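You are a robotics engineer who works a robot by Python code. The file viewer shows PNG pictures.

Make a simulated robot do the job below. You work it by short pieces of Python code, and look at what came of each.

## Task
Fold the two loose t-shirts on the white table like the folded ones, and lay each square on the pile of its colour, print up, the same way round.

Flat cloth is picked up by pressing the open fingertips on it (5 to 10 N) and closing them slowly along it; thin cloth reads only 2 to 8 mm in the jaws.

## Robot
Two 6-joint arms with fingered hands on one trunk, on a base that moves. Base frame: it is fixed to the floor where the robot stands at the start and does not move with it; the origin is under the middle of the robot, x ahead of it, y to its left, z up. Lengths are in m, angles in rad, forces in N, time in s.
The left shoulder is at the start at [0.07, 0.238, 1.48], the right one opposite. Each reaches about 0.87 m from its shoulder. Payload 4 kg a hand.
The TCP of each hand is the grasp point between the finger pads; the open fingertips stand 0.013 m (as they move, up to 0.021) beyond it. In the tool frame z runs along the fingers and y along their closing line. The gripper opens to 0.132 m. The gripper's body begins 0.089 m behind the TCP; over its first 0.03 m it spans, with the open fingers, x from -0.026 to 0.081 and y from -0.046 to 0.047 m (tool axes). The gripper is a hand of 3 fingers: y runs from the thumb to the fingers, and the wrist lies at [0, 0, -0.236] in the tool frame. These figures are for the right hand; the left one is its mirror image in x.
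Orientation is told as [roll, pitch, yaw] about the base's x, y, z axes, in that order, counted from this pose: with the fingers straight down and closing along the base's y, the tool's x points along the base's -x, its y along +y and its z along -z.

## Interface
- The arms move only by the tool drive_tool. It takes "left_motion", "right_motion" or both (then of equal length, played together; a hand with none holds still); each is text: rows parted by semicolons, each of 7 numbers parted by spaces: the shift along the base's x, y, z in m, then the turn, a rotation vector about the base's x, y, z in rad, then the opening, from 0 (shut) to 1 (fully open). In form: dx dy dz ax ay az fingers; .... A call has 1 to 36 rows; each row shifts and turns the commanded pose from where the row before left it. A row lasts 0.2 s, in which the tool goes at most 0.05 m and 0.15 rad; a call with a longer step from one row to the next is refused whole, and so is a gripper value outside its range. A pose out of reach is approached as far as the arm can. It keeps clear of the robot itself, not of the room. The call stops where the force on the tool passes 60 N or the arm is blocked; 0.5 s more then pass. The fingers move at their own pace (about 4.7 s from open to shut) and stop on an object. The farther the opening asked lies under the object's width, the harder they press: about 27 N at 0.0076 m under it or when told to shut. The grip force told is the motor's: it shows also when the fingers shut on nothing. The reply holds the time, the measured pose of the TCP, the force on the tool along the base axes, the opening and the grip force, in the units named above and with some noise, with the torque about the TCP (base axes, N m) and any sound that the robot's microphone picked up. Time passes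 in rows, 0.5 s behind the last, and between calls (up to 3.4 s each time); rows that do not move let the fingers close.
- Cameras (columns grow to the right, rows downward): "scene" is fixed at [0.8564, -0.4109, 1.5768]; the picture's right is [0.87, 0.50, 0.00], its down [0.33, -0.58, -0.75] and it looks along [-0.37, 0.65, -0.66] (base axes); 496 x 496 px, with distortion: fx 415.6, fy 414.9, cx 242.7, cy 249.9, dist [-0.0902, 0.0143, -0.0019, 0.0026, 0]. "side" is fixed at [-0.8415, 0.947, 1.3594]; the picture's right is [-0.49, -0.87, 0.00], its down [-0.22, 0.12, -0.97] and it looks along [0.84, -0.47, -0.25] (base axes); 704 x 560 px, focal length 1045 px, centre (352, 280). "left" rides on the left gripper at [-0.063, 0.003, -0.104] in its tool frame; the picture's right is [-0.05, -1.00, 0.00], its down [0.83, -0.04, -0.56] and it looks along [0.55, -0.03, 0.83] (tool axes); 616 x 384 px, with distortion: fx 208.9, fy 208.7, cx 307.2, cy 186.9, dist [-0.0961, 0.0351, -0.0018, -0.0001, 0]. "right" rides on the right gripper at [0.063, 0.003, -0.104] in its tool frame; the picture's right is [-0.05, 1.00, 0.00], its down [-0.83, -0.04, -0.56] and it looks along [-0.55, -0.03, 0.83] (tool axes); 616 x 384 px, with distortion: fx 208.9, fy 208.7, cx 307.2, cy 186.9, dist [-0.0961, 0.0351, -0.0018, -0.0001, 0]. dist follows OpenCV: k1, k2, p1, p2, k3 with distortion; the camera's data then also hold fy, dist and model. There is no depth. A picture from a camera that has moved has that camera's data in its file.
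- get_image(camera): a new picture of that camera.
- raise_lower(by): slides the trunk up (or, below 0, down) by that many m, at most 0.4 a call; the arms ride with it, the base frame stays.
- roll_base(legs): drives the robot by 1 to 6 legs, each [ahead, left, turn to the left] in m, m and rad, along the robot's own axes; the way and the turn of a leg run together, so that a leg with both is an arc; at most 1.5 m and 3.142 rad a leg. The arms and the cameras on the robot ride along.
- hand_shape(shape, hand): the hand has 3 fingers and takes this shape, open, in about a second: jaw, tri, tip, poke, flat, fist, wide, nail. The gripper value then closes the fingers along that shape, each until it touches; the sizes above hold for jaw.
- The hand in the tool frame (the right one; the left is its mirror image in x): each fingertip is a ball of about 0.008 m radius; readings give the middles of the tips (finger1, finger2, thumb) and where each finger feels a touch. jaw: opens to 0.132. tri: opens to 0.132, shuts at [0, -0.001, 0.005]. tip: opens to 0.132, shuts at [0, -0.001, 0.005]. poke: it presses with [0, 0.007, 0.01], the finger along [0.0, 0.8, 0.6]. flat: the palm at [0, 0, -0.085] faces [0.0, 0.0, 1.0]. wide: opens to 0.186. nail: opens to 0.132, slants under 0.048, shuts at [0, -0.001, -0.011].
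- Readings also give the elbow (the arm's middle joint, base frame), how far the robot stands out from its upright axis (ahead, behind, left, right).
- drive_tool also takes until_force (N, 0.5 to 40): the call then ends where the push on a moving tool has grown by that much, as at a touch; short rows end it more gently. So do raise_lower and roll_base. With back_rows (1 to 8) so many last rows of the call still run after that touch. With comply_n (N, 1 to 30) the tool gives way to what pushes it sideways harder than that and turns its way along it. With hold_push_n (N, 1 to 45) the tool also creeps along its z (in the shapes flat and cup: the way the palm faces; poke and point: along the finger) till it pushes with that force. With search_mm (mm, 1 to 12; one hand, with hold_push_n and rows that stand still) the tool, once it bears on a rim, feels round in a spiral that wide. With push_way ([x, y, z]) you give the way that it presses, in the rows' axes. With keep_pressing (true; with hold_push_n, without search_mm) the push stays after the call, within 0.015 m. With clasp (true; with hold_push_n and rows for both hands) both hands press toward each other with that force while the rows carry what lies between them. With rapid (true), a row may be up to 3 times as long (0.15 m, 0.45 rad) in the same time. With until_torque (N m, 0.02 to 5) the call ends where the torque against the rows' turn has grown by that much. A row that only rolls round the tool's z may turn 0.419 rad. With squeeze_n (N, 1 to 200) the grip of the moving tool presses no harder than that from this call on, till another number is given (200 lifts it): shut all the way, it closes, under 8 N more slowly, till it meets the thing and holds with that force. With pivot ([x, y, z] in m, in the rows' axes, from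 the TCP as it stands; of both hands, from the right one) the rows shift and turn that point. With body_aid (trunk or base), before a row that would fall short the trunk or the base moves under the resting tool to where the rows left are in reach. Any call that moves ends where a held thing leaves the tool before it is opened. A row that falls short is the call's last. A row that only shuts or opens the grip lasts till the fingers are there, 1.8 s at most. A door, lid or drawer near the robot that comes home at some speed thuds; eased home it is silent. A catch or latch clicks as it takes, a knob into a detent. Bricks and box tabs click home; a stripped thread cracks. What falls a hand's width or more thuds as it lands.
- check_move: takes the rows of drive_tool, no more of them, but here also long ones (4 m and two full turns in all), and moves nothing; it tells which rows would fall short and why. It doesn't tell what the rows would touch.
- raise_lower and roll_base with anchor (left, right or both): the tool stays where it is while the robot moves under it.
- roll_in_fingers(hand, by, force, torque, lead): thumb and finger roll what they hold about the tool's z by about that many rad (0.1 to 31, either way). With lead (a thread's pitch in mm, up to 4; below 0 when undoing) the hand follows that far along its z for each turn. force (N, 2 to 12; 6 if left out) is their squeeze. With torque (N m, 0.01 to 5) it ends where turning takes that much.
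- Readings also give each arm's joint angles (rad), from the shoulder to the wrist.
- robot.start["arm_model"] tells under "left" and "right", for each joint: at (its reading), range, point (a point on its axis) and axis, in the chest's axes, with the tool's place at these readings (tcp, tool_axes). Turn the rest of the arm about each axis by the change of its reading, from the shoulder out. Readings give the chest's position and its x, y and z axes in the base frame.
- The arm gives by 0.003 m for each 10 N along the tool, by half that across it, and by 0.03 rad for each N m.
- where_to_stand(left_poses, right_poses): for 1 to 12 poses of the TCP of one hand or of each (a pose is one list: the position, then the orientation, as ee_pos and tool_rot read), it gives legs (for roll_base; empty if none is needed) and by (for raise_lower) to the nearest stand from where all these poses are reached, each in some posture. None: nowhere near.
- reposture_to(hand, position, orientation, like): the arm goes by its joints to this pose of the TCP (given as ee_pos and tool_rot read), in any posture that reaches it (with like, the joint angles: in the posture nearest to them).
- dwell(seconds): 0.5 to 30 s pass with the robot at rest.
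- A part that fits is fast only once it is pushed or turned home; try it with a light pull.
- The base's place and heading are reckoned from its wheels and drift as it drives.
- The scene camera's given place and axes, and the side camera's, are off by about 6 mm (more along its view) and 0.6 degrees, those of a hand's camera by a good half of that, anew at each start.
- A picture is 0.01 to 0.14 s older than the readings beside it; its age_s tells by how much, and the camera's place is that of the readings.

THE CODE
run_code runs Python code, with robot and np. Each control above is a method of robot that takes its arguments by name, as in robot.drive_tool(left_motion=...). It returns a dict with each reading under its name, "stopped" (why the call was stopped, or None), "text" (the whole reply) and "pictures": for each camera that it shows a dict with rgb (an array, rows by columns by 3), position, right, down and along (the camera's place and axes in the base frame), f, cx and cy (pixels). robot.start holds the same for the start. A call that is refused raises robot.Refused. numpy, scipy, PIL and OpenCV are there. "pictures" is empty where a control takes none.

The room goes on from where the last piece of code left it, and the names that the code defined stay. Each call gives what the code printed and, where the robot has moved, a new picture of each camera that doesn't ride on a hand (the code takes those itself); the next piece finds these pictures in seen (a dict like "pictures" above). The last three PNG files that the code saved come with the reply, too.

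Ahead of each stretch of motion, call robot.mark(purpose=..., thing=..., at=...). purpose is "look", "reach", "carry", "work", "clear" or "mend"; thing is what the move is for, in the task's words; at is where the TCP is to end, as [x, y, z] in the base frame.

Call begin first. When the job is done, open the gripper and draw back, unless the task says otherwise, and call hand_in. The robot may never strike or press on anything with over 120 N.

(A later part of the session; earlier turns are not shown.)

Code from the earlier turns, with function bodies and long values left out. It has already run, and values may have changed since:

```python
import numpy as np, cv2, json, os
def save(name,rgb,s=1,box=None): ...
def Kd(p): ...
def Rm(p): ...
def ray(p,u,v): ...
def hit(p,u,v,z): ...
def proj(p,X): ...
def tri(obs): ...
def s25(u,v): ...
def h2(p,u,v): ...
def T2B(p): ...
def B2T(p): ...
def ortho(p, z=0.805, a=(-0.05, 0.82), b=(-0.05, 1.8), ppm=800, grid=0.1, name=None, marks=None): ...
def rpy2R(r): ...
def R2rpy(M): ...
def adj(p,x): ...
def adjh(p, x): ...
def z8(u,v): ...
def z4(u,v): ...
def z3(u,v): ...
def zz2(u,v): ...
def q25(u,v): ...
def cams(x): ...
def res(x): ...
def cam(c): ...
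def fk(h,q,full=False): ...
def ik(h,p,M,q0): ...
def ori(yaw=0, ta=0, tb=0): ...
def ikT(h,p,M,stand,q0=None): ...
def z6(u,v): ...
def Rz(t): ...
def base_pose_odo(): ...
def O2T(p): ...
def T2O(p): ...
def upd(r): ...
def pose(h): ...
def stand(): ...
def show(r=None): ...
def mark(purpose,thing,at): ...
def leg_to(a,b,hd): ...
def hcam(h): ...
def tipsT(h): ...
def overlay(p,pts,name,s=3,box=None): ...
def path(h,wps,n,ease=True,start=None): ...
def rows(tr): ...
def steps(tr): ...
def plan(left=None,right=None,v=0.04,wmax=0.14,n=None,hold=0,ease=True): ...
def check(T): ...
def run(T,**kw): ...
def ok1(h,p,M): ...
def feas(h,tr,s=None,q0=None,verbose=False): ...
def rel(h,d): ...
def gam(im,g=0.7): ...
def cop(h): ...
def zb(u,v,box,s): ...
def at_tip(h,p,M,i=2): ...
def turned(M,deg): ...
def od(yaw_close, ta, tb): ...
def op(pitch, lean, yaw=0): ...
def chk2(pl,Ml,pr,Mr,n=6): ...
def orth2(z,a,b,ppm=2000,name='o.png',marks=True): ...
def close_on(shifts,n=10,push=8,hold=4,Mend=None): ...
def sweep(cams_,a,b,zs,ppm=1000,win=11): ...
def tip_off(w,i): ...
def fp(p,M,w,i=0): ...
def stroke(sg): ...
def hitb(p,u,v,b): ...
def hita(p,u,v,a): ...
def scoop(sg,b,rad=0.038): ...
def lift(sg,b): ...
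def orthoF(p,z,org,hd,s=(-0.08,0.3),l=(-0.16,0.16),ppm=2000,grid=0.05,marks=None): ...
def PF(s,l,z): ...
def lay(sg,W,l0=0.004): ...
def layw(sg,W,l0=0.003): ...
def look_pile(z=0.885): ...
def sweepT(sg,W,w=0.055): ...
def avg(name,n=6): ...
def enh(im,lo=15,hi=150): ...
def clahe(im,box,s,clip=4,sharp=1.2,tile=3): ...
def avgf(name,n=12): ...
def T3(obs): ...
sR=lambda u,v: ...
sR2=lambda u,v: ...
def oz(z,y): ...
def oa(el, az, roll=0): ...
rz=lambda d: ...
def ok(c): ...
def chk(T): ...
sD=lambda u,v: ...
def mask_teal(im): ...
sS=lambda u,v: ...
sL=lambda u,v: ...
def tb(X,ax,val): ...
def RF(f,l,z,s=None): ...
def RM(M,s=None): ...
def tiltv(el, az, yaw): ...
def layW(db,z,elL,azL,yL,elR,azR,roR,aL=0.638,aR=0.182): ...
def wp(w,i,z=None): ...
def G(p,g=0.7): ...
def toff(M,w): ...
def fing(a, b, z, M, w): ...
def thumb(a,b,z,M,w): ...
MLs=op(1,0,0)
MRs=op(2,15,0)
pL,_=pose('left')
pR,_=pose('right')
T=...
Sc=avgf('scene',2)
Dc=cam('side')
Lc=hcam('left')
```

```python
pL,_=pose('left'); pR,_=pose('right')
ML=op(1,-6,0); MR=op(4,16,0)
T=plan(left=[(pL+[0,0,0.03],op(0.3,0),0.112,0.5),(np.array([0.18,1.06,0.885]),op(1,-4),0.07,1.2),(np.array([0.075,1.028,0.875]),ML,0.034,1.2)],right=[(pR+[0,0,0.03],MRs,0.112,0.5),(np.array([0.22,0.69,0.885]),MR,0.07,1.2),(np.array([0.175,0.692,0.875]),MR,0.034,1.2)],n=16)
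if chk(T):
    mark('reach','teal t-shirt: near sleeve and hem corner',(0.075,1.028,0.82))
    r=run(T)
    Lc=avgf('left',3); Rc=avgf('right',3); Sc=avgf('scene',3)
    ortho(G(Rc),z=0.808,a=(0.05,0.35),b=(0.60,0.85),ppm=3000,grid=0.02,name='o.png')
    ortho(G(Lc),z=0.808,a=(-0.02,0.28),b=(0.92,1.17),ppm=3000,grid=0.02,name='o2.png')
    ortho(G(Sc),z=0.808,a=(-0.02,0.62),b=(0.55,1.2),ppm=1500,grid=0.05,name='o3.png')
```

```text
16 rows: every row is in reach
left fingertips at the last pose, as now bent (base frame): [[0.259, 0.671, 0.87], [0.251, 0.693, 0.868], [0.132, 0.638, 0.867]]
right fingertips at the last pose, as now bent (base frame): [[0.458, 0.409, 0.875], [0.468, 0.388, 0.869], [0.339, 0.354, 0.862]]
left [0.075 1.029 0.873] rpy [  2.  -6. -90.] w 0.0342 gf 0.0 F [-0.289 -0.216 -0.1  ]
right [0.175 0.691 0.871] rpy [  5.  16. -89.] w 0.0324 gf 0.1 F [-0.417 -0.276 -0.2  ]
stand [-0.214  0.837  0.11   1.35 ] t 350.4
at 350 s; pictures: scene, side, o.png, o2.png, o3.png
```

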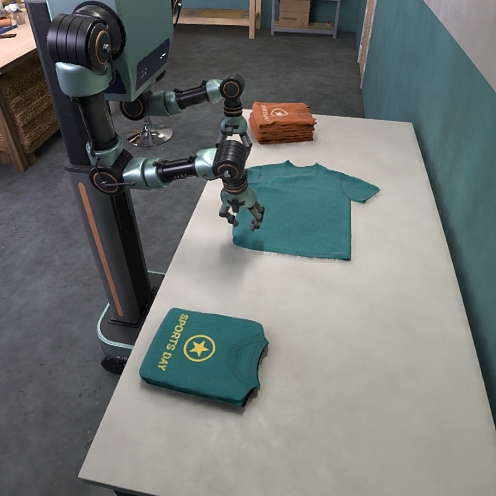

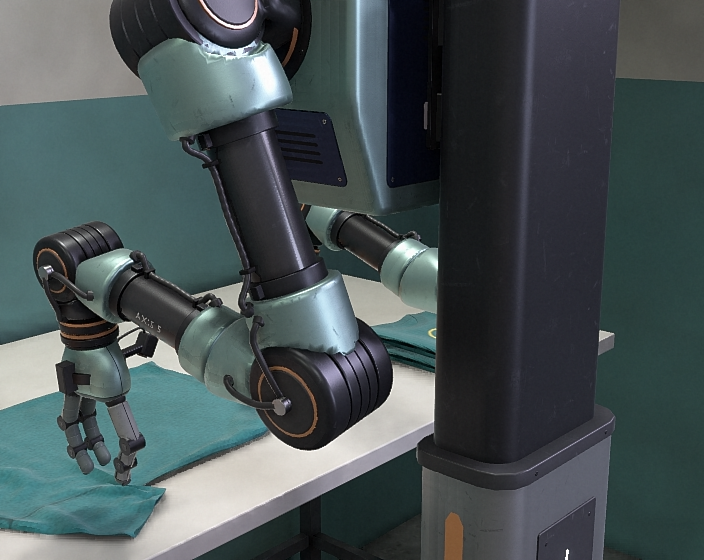

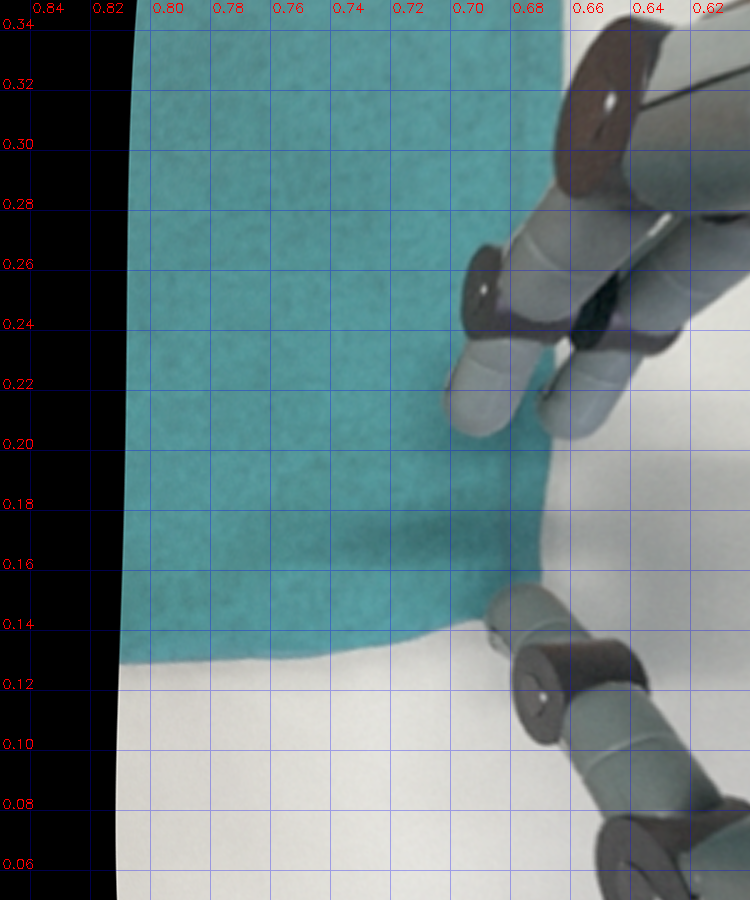

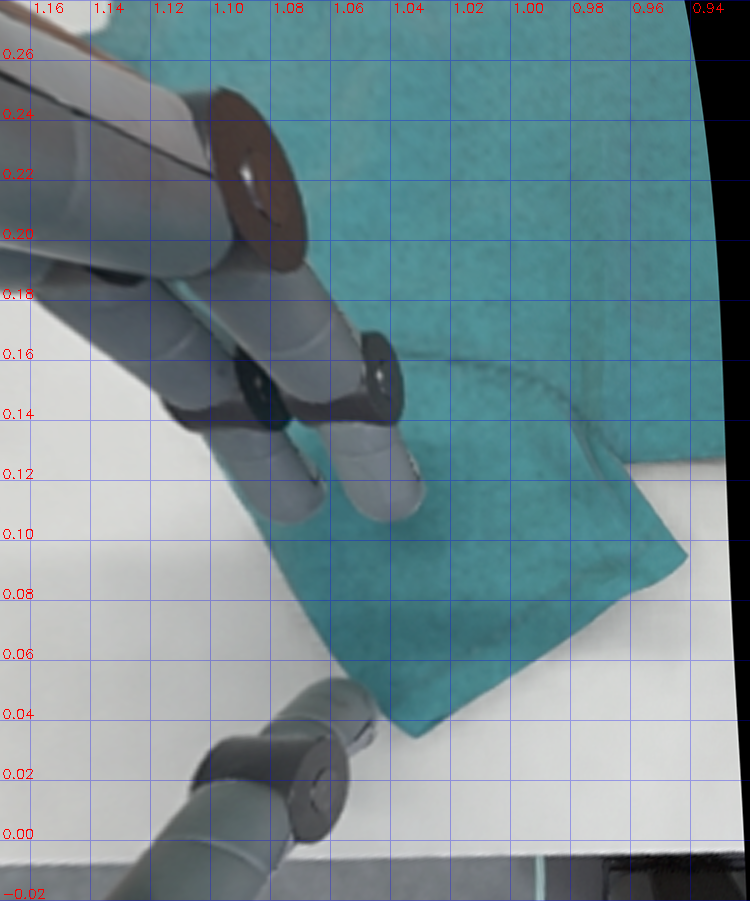

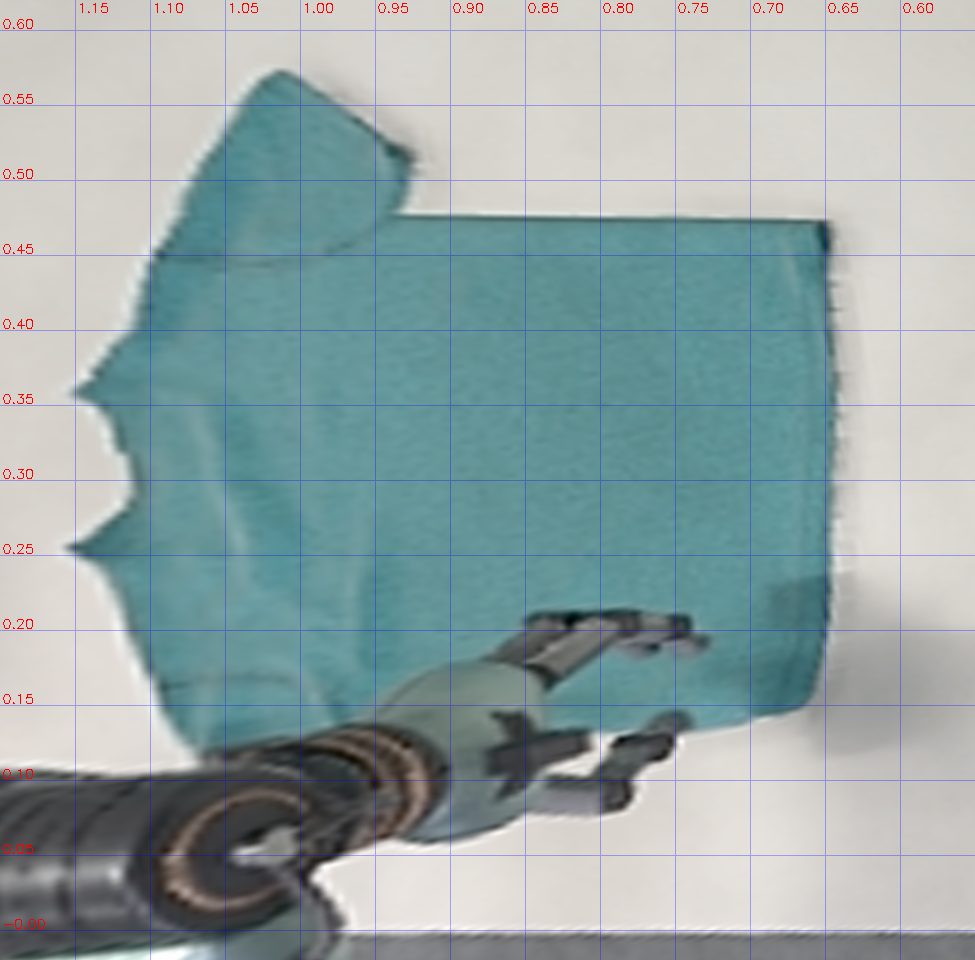

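```python
ML=op(1,-6,0); MR=op(4.5,15,0)
sL_=np.array([0.072,1.031,0.820]); sR_=np.array([0.176,0.693,0.8225])
T=plan(left=[(sL_+[0,0,0.025],ML,0.033),(sL_,ML,0.033)],right=[(sR_+[0,0,0.025],MR,0.033),(sR_,MR,0.033)],n=5)
if chk(T):
    r=run(T)
    T=plan(left=[(sL_-[0,0,0.001],ML,0.033)],right=[(sR_-[0,0,0.001],MR,0.033)],n=1,hold=4)
    r=run(T,hold_push_n=8); cop('left'); cop('right'); print(tipsT('left'),tipsT('right'))
Lc=hcam('left'); Rc=hcam('right')
save('h0.png',gam(np.vstack([Lc['rgb'][20:260,130:480],Rc['rgb'][20:260,130:480]])),2.5)
ortho(G(Sc),z=0.836,a=(0.0,0.34),b=(0.12,0.44),ppm=2500,grid=0.02,name='o3.png')
```

```text
5 rows: every row is in reach
left fingertips at the last pose, as now bent (base frame): [[0.218, 0.658, 0.816], [0.21, 0.681, 0.813], [0.167, 0.653, 0.815]]
right fingertips at the last pose, as now bent (base frame): [[0.421, 0.399, 0.823], [0.428, 0.377, 0.816], [0.378, 0.371, 0.817]]
left [0.072 1.031 0.819] rpy [  1.  -6. -90.] w 0.0347 gf 0.0 F [-0.067 -0.188  0.   ]
right [0.176 0.693 0.822] rpy [  5.  15. -89.] w 0.0333 gf 0.1 F [-1.049 -0.263  0.2  ]
stand [-0.214  0.837  0.11   1.35 ] t 351.9
left [0.072 1.031 0.816] rpy [  1.  -6. -90.] w 0.0345 gf 0.0 F [-0.195 -0.249  9.   ]
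right [0.176 0.694 0.817] rpy [  5.  15. -89.] w 0.0338 gf 0.1 F [-1.278 -0.607  8.   ]
stand [-0.214  0.837  0.11   1.35 ] t 353.6
left centre of pressure (da,db) [0.008 0.009]
right centre of pressure (da,db) [-0.009  0.002]
[[0.097 1.019 0.813]
 [0.096 1.042 0.81 ]
 [0.046 1.031 0.812]] [[0.199 0.707 0.817]
 [0.201 0.683 0.811]
 [0.151 0.695 0.812]]
at 354 s; pictures: scene, side, h0.png, o3.png
```

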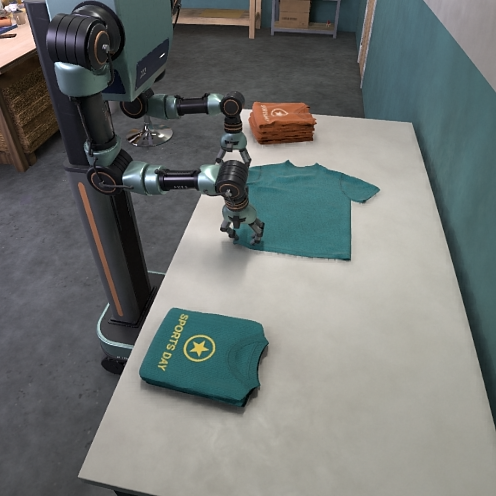

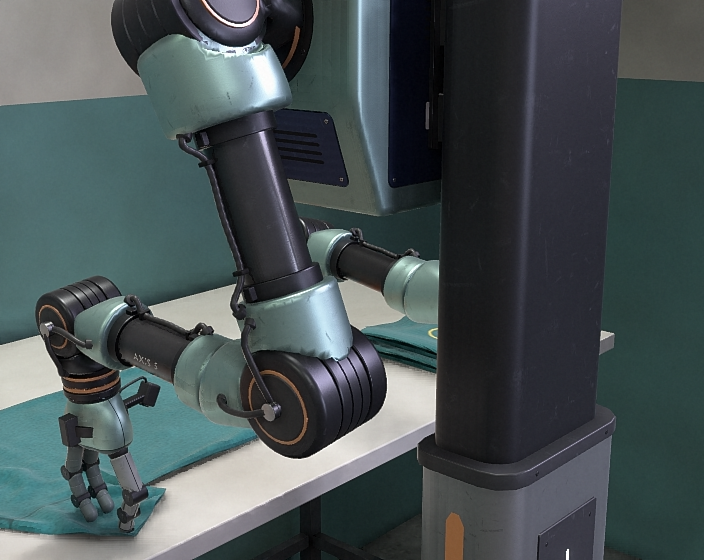

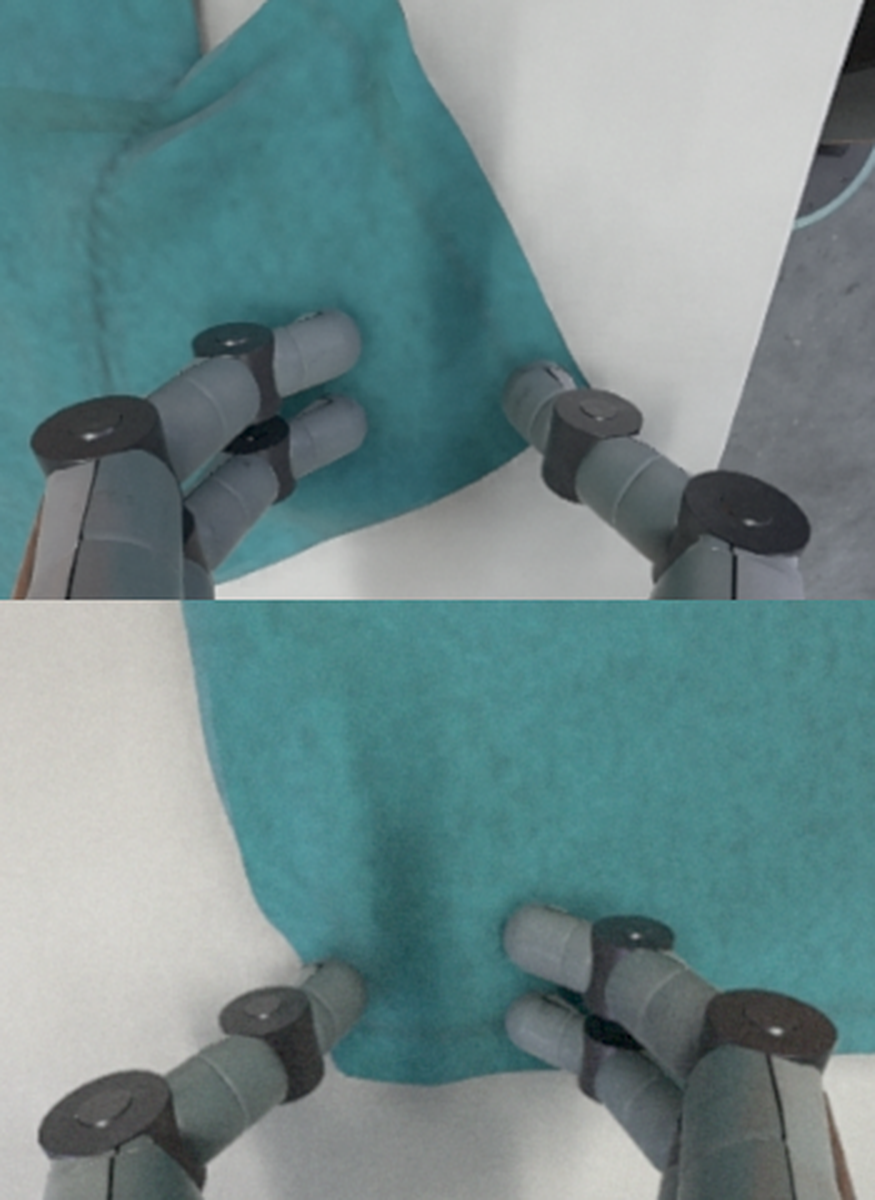

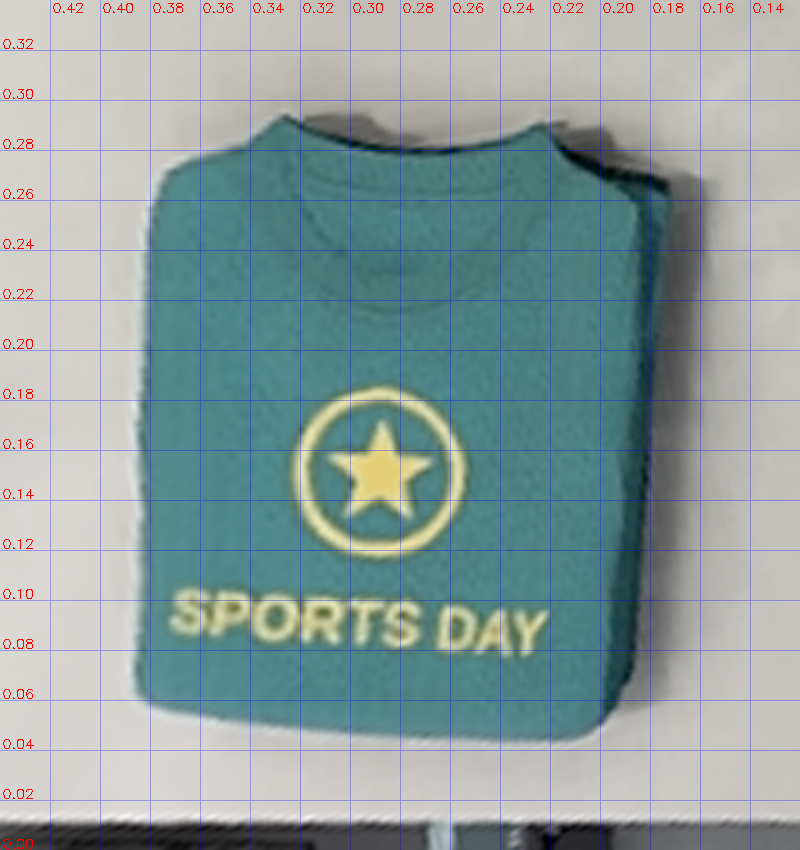

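```python
pL,_=pose('left'); pR,_=pose('right')
T=plan(left=[(pL+[0.0005,0,0],op(2.8,-6),0.033,0.2),(pL+[0.017,0,0],op(4.5,-6),0.0,1)],right=[(pR+[0.0005,0,0],op(5,15),0.032,0.2),(pR+[0.017,0,0],op(9,15),0.0,1)],n=11,hold=4,ease=False)
r=run(T,hold_push_n=8); print(r['stopped'])
Lc=hcam('left'); Rc=hcam('right')
save('h0.png',gam(np.vstack([Lc['rgb'][20:260,130:480],Rc['rgb'][20:260,130:480]])),2.5)
```

```text
left [0.088 1.03  0.813] rpy [  4.  -6. -90.] w 0.0085 gf 27.0 F [-2.044 -0.971  8.7  ]
right [0.193 0.695 0.815] rpy [ 10.  15. -87.] w 0.0122 gf 26.8 F [-2.28  -0.143  7.5  ]
stand [-0.214  0.837  0.11   1.35 ] t 356.8
None
at 357 s; pictures: scene, side, h0.png
```

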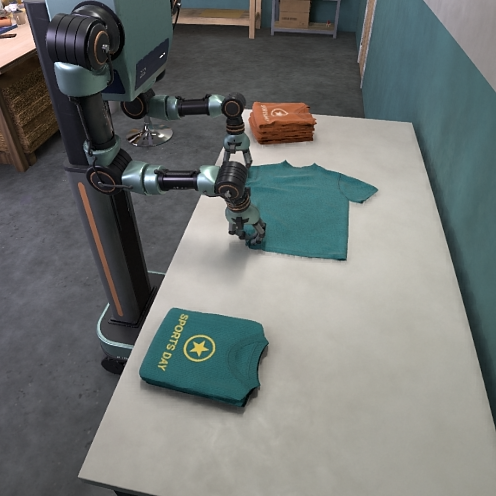

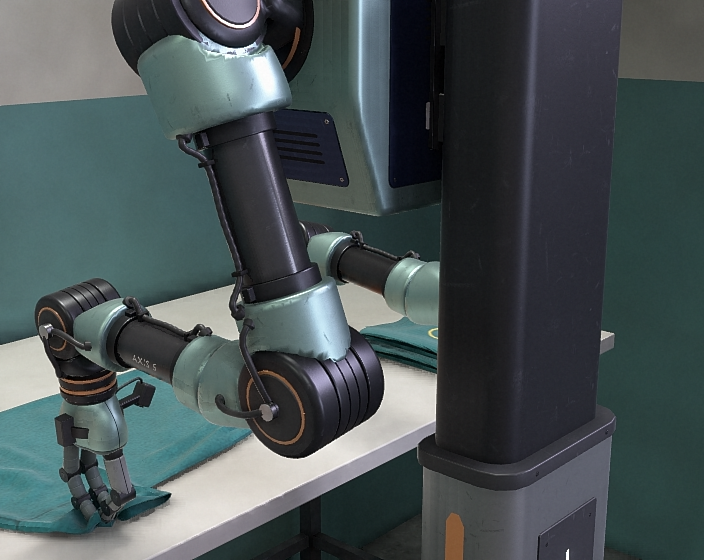

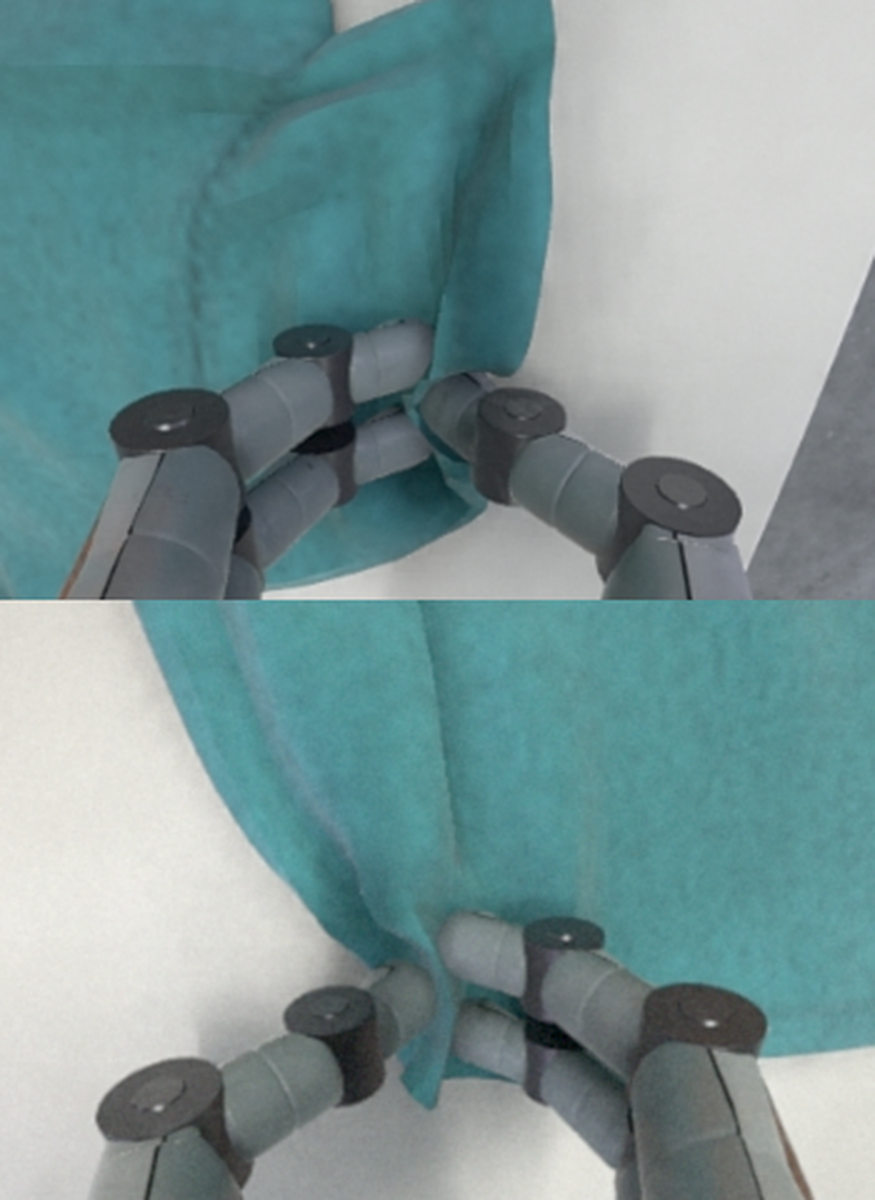

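```python
pL,ML=pose('left'); pR,MR=pose('right')
bl,br=pL[1],pR[1]
T=plan(left=[(np.array([0.094,bl,0.852]),op(6,-6),0),(np.array([0.135,bl,0.895]),op(8,-6),0),(np.array([0.20,bl,0.912]),op(10,-6),0),(np.array([0.265,bl,0.888]),op(10,-5),0),(np.array([0.30,bl,0.84]),op(10,-5),0)],
       right=[(np.array([0.192,br,0.830]),op(11,15),0),(np.array([0.195,br,0.840]),op(12,15),0),(np.array([0.203,br,0.846]),op(14,15),0),(np.array([0.213,br,0.843]),op(16,15),0),(np.array([0.219,br,0.835]),op(18,15),0)],n=12)
if chk(T):
    mark('work','teal t-shirt: fold the near side in',(0.31,bl,0.835))
    r=run(T); print(r['stopped'])
    Lc=avgf('left',2); Rc=avgf('right',2); Sc=avgf('scene',3)
    save('h0.png',gam(np.vstack([Lc['rgb'],Rc['rgb']])),1.6)
    ortho(G(Sc),z=0.808,a=(0.08,0.62),b=(0.58,1.2),ppm=1600,grid=0.05,name='o3.png')
    Dc=cam('side'); save('s1.png',gam(Dc['rgb']),3,(0,340,330,560))
```

```text
12 rows: every row is in reach
left fingertips at the last pose, as now bent (base frame): [[0.417, 0.728, 0.837], [0.41, 0.751, 0.834], [0.402, 0.735, 0.834]]
right fingertips at the last pose, as now bent (base frame): [[0.447, 0.41, 0.834], [0.456, 0.388, 0.828], [0.436, 0.393, 0.828]]
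left [0.302 1.03  0.836] rpy [ 10.  -5. -91.] w 0.007 gf 26.7 F [-0.195 -0.249 -0.2  ]
right [0.22  0.695 0.831] rpy [ 18.  14. -85.] w 0.0109 gf 27.3 F [-0.532  0.295 -0.1  ]
stand [-0.214  0.837  0.11   1.35 ] t 359.5
None
at 360 s; pictures: scene, side, h0.png, o3.png, s1.png
```

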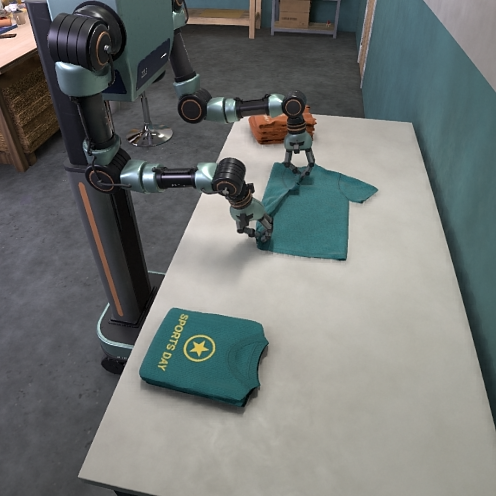

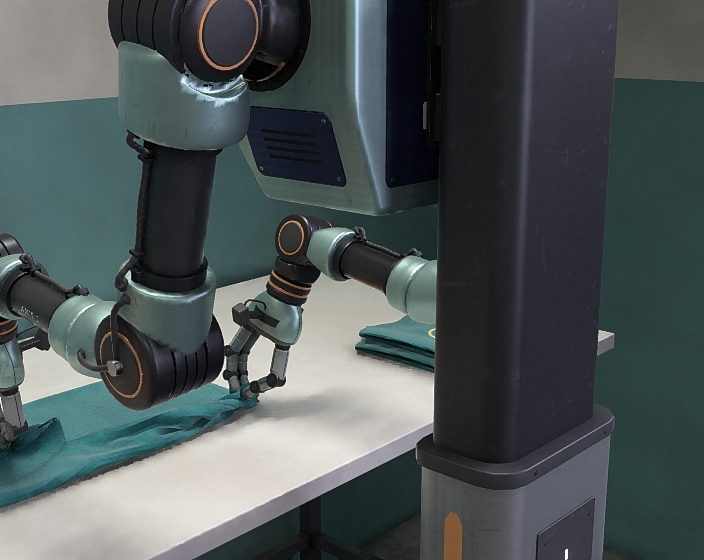

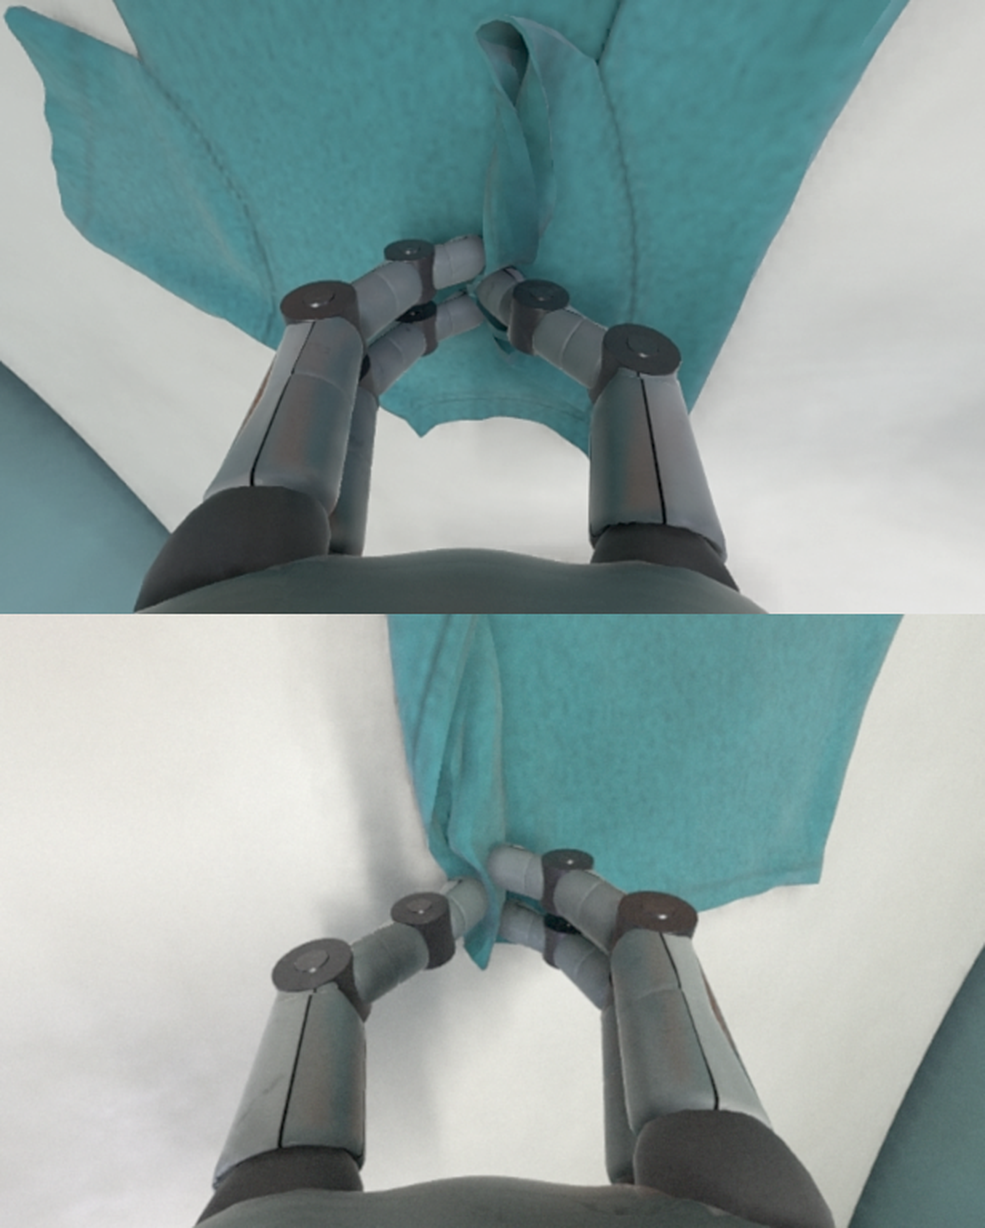

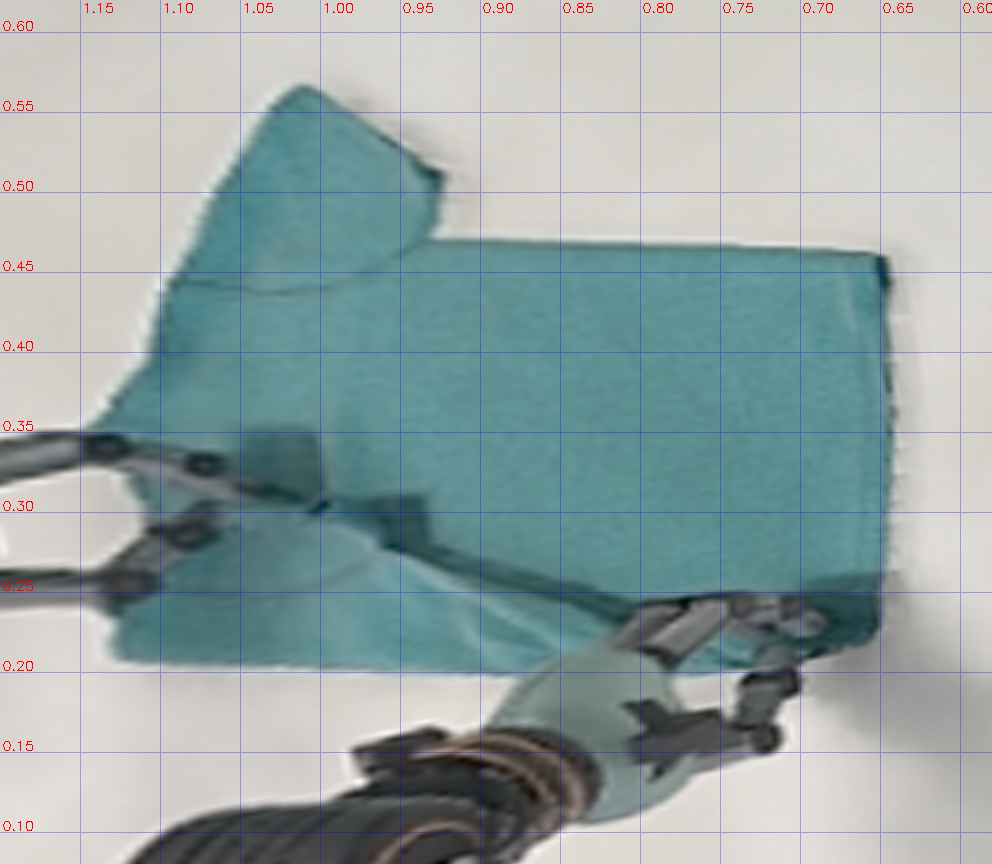

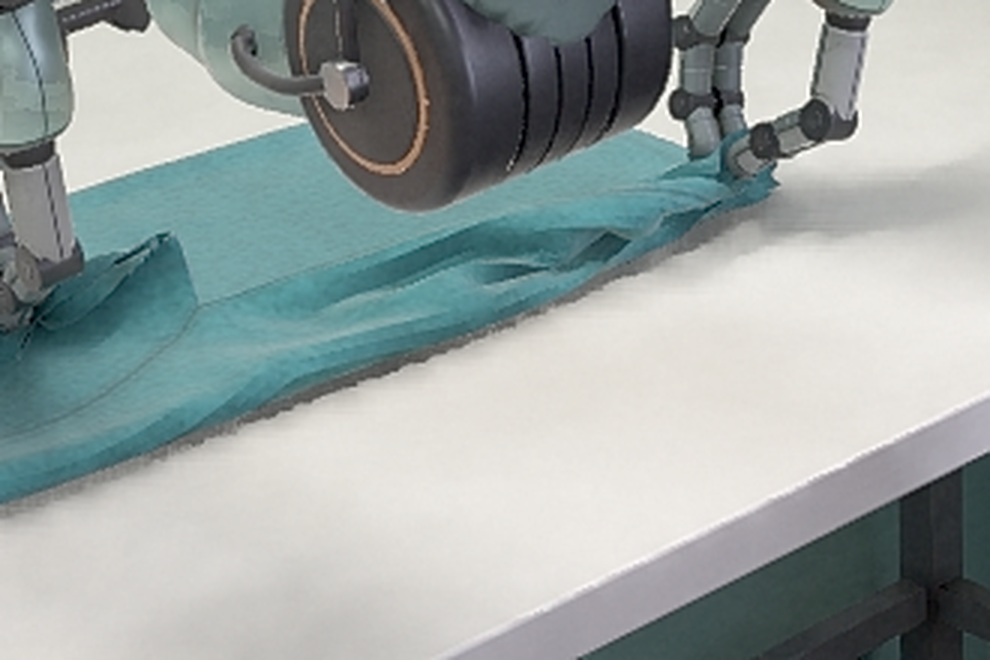

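```python
pL,ML=pose('left'); pR,MR=pose('right')
T=plan(left=[(np.array([0.311,bl,0.828]),op(10,-5),0,0.6),(np.array([0.314,bl,0.830]),op(10,-5),0.028,1.0),(np.array([0.308,bl,0.875]),op(10,-5),0.045,0.8)],
       right=[(np.array([0.220,br,0.824]),op(16,15),0,0.6),(np.array([0.223,br,0.827]),op(16,15),0.03,1.0),(np.array([0.214,br,0.87]),op(14,15),0.045,0.8)],n=11)
if chk(T):
    mark('clear','teal t-shirt: near side',(0.308,bl,0.875))
    r=run(T); print(r['stopped'])
    Lc=avgf('left',2); Rc=avgf('right',2); Sc=avgf('scene',3)
    save('h0.png',gam(np.vstack([Lc['rgb'],Rc['rgb']])),1.6)
    save('s0.png',gam(Sc['rgb']),7,(235,145,385,275))
    Dc=cam('side'); save('s1.png',gam(Dc['rgb']),3.5,(0,360,300,530))
```

```text
11 rows: every row is in reach
left fingertips at the last pose, as now bent (base frame): [[0.423, 0.73, 0.874], [0.415, 0.753, 0.872], [0.408, 0.738, 0.873]]
right fingertips at the last pose, as now bent (base frame): [[0.44, 0.407, 0.872], [0.451, 0.386, 0.866], [0.43, 0.391, 0.867]]
left [0.307 1.031 0.875] rpy [ 10.  -5. -91.] w 0.0444 gf 0.0 F [-0.228 -0.343 -0.4  ]
right [0.214 0.695 0.87 ] rpy [ 15.  14. -86.] w 0.0438 gf 0.0 F [-0.639 -0.303  0.1  ]
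stand [-0.214  0.837  0.11   1.35 ] t 362.3
None
at 362 s; pictures: scene, side, h0.png, s0.png, s1.png
```

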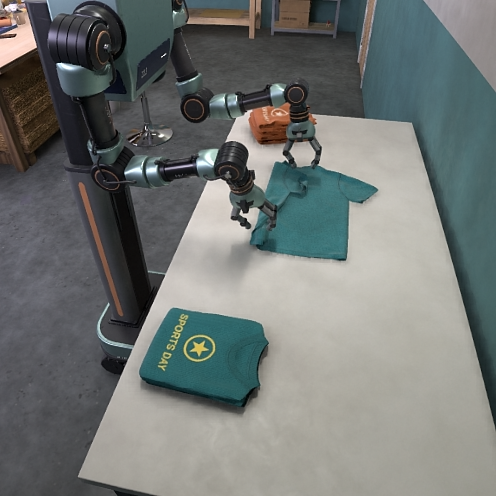

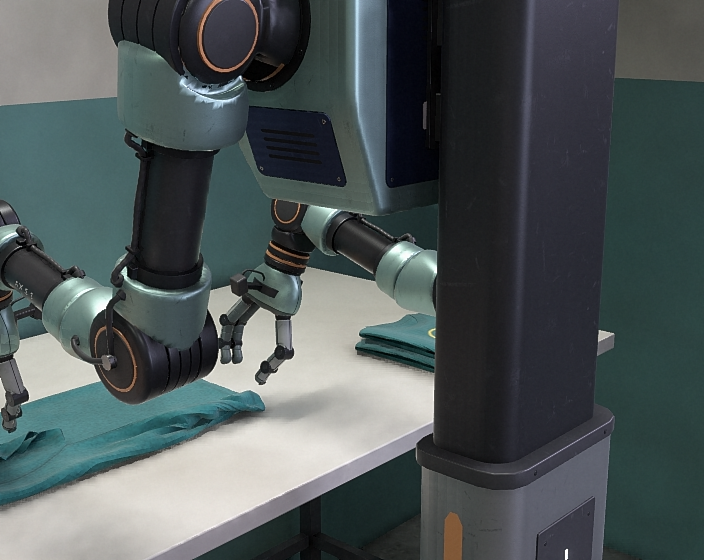

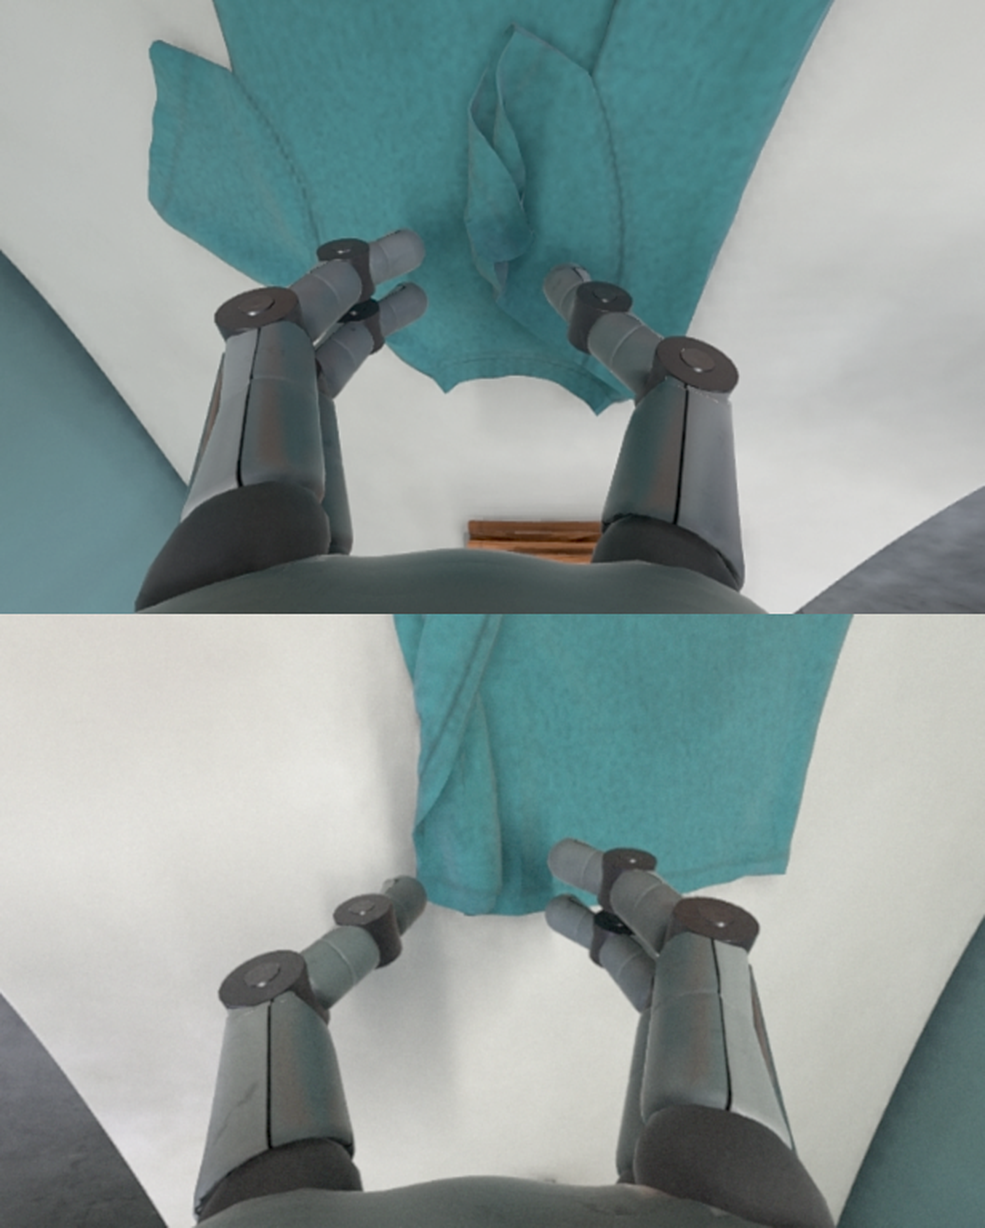

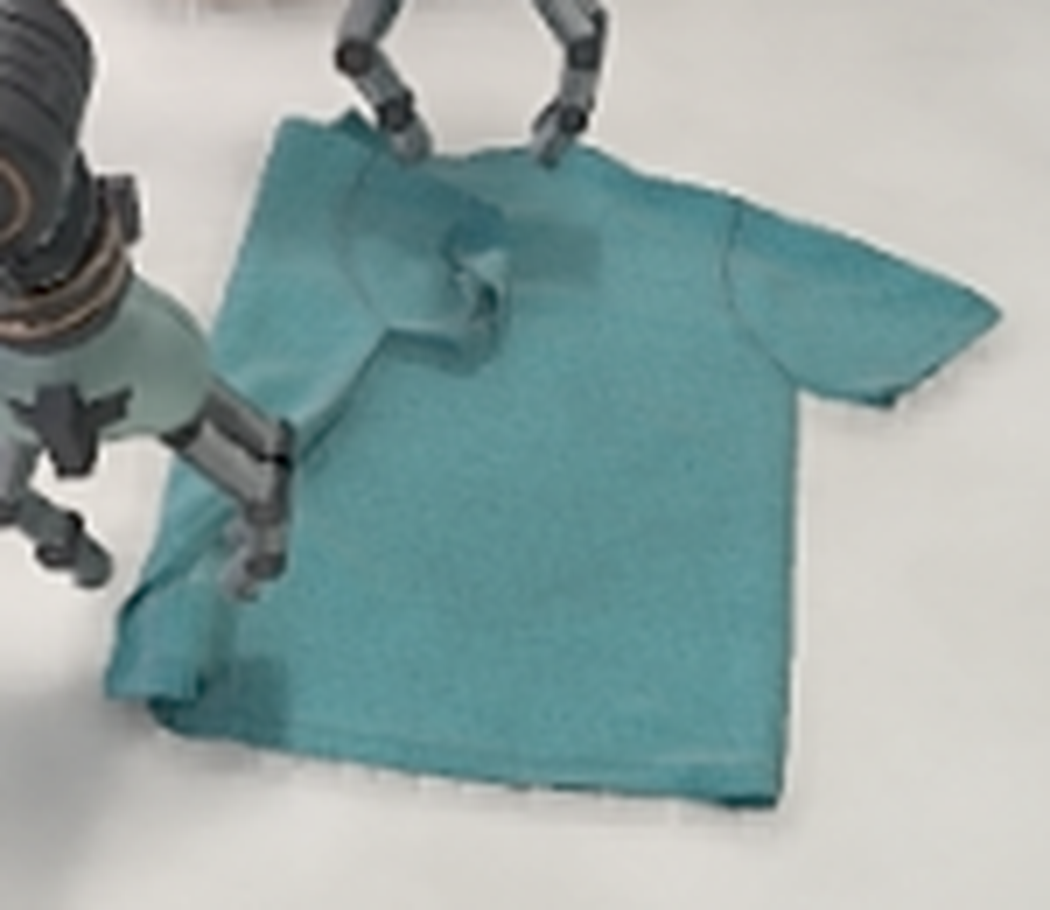

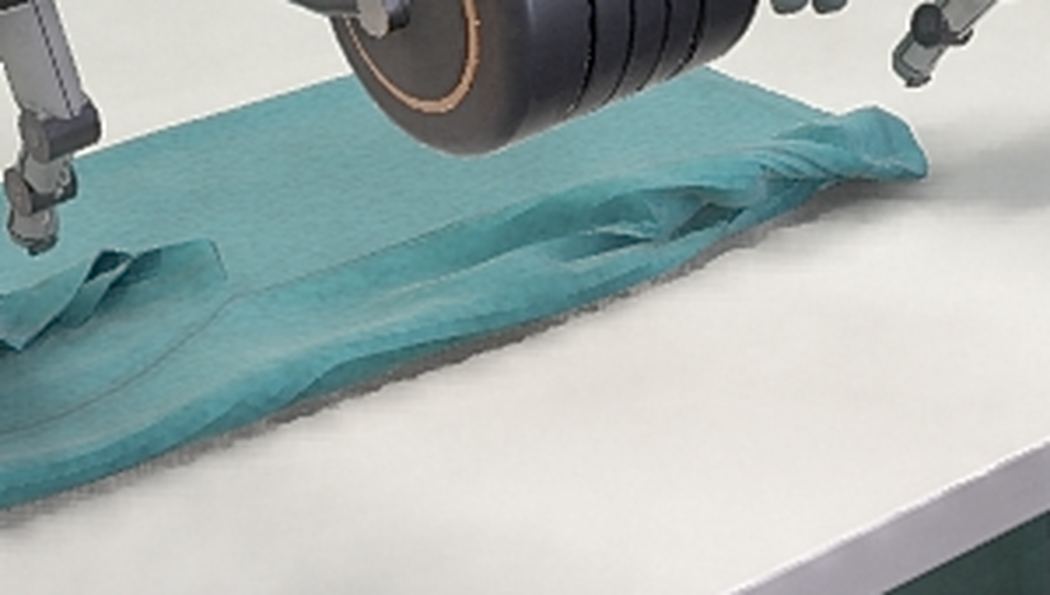

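```python
sS=lambda u,v:(Sc,235+u/7-.5,145+v/7-.5)
sD=lambda u,v:(Dc,u/3.5-.5,360+v/3.5-.5)
print('corner',T3([sS(108,693),sD(926,175)]),'ridge',T3([sS(200,685),sD(875,108)]))
ortho(G(Rc),z=0.82,a=(0.14,0.32),b=(0.64,0.84),ppm=4000,grid=0.02,name='o.png')
ortho(G(Lc),z=0.82,a=(0.18,0.38),b=(0.92,1.14),ppm=3600,grid=0.02,name='o2.png')
```

```text
[array([0., 0.])] [array([0., 0.])] corner [0.196 0.673 0.805] ridge [0.234 0.664 0.822]
at 362 s; pictures: o.png, o2.png
```

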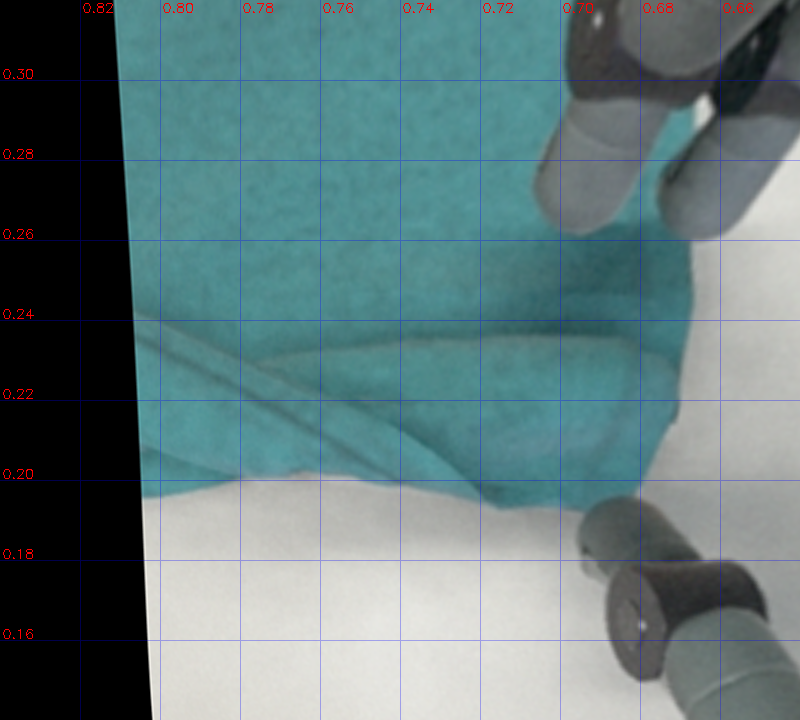

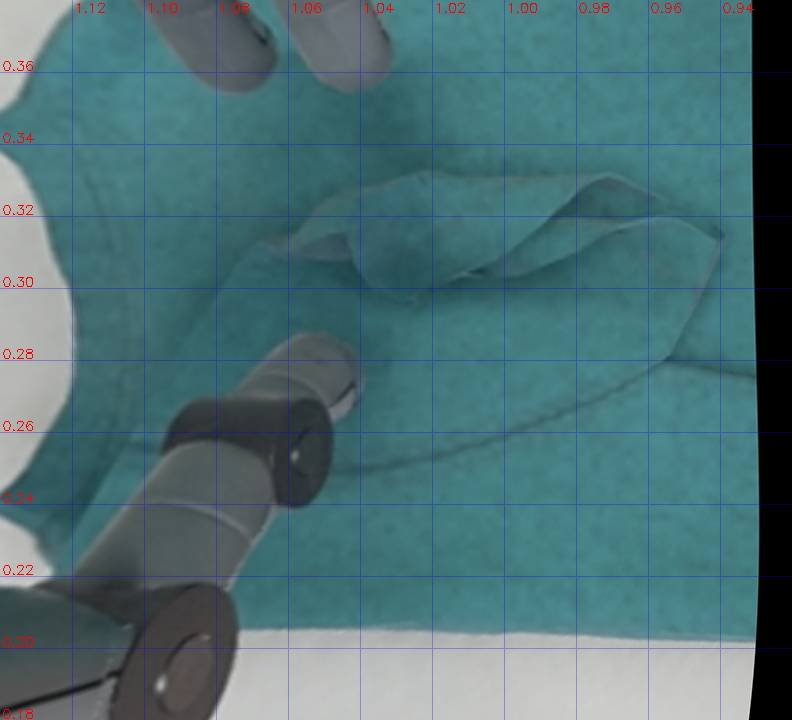

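```python
w=0.045; MLs=op(24,-4); MRs=op(24,17)
Ls=[(thumb(0.268,1.024,0.835,MLs,w),MLs,w,1.2),(thumb(0.277,1.024,0.8175,MLs,w),MLs,w,0.6),(thumb(0.30,1.024,0.8185,MLs,w),MLs,w,0.6),(thumb(0.34,1.024,0.8195,MLs,w),MLs,w,0.8),(thumb(0.378,1.024,0.8175,MLs,w),MLs,w,0.8),(thumb(0.385,1.024,0.865,MLs,w),MLs,w,0.8)]
Rs=[(thumb(0.172,0.696,0.835,MRs,w),MRs,w,1.2),(thumb(0.183,0.696,0.8135,MRs,w),MRs,w,0.6),(thumb(0.206,0.696,0.8195,MRs,w),MRs,w,0.6),(thumb(0.245,0.696,0.8215,MRs,w),MRs,w,0.8),(thumb(0.287,0.696,0.8185,MRs,w),MRs,w,0.8),(thumb(0.294,0.696,0.865,MRs,w),MRs,w,0.8)]
T=plan(left=Ls,right=Rs,n=17)
if chk(T):
    mark('work','teal t-shirt: smooth the near fold',Ls[-2][0])
    r=run(T); print(r['stopped'])
    Lc=avgf('left',2); Rc=avgf('right',2); Sc=avgf('scene',3)
    save('h0.png',gam(np.vstack([Lc['rgb'],Rc['rgb']])),1.6)
    save('s0.png',gam(Sc['rgb']),7,(235,145,385,275))
    Dc=cam('side'); save('s1.png',gam(Dc['rgb']),3.5,(0,360,300,530))
```

```text
17 rows: every row is in reach
left fingertips at the last pose, as now bent (base frame): [[0.546, 0.767, 0.89], [0.538, 0.79, 0.888], [0.488, 0.76, 0.864]]
right fingertips at the last pose, as now bent (base frame): [[0.561, 0.451, 0.891], [0.57, 0.429, 0.885], [0.512, 0.421, 0.865]]
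left [0.412 1.024 0.881] rpy [ 24.  -4. -92.] w 0.0445 gf 0.0 F [-0.356 -0.404 -0.5  ]
right [0.321 0.694 0.88 ] rpy [ 25.  16. -83.] w 0.0439 gf 0.1 F [-0.76  -0.048 -0.3  ]
stand [-0.214  0.837  0.11   1.35 ] t 366.1
None
at 366 s; pictures: scene, side, h0.png, s0.png, s1.png
```

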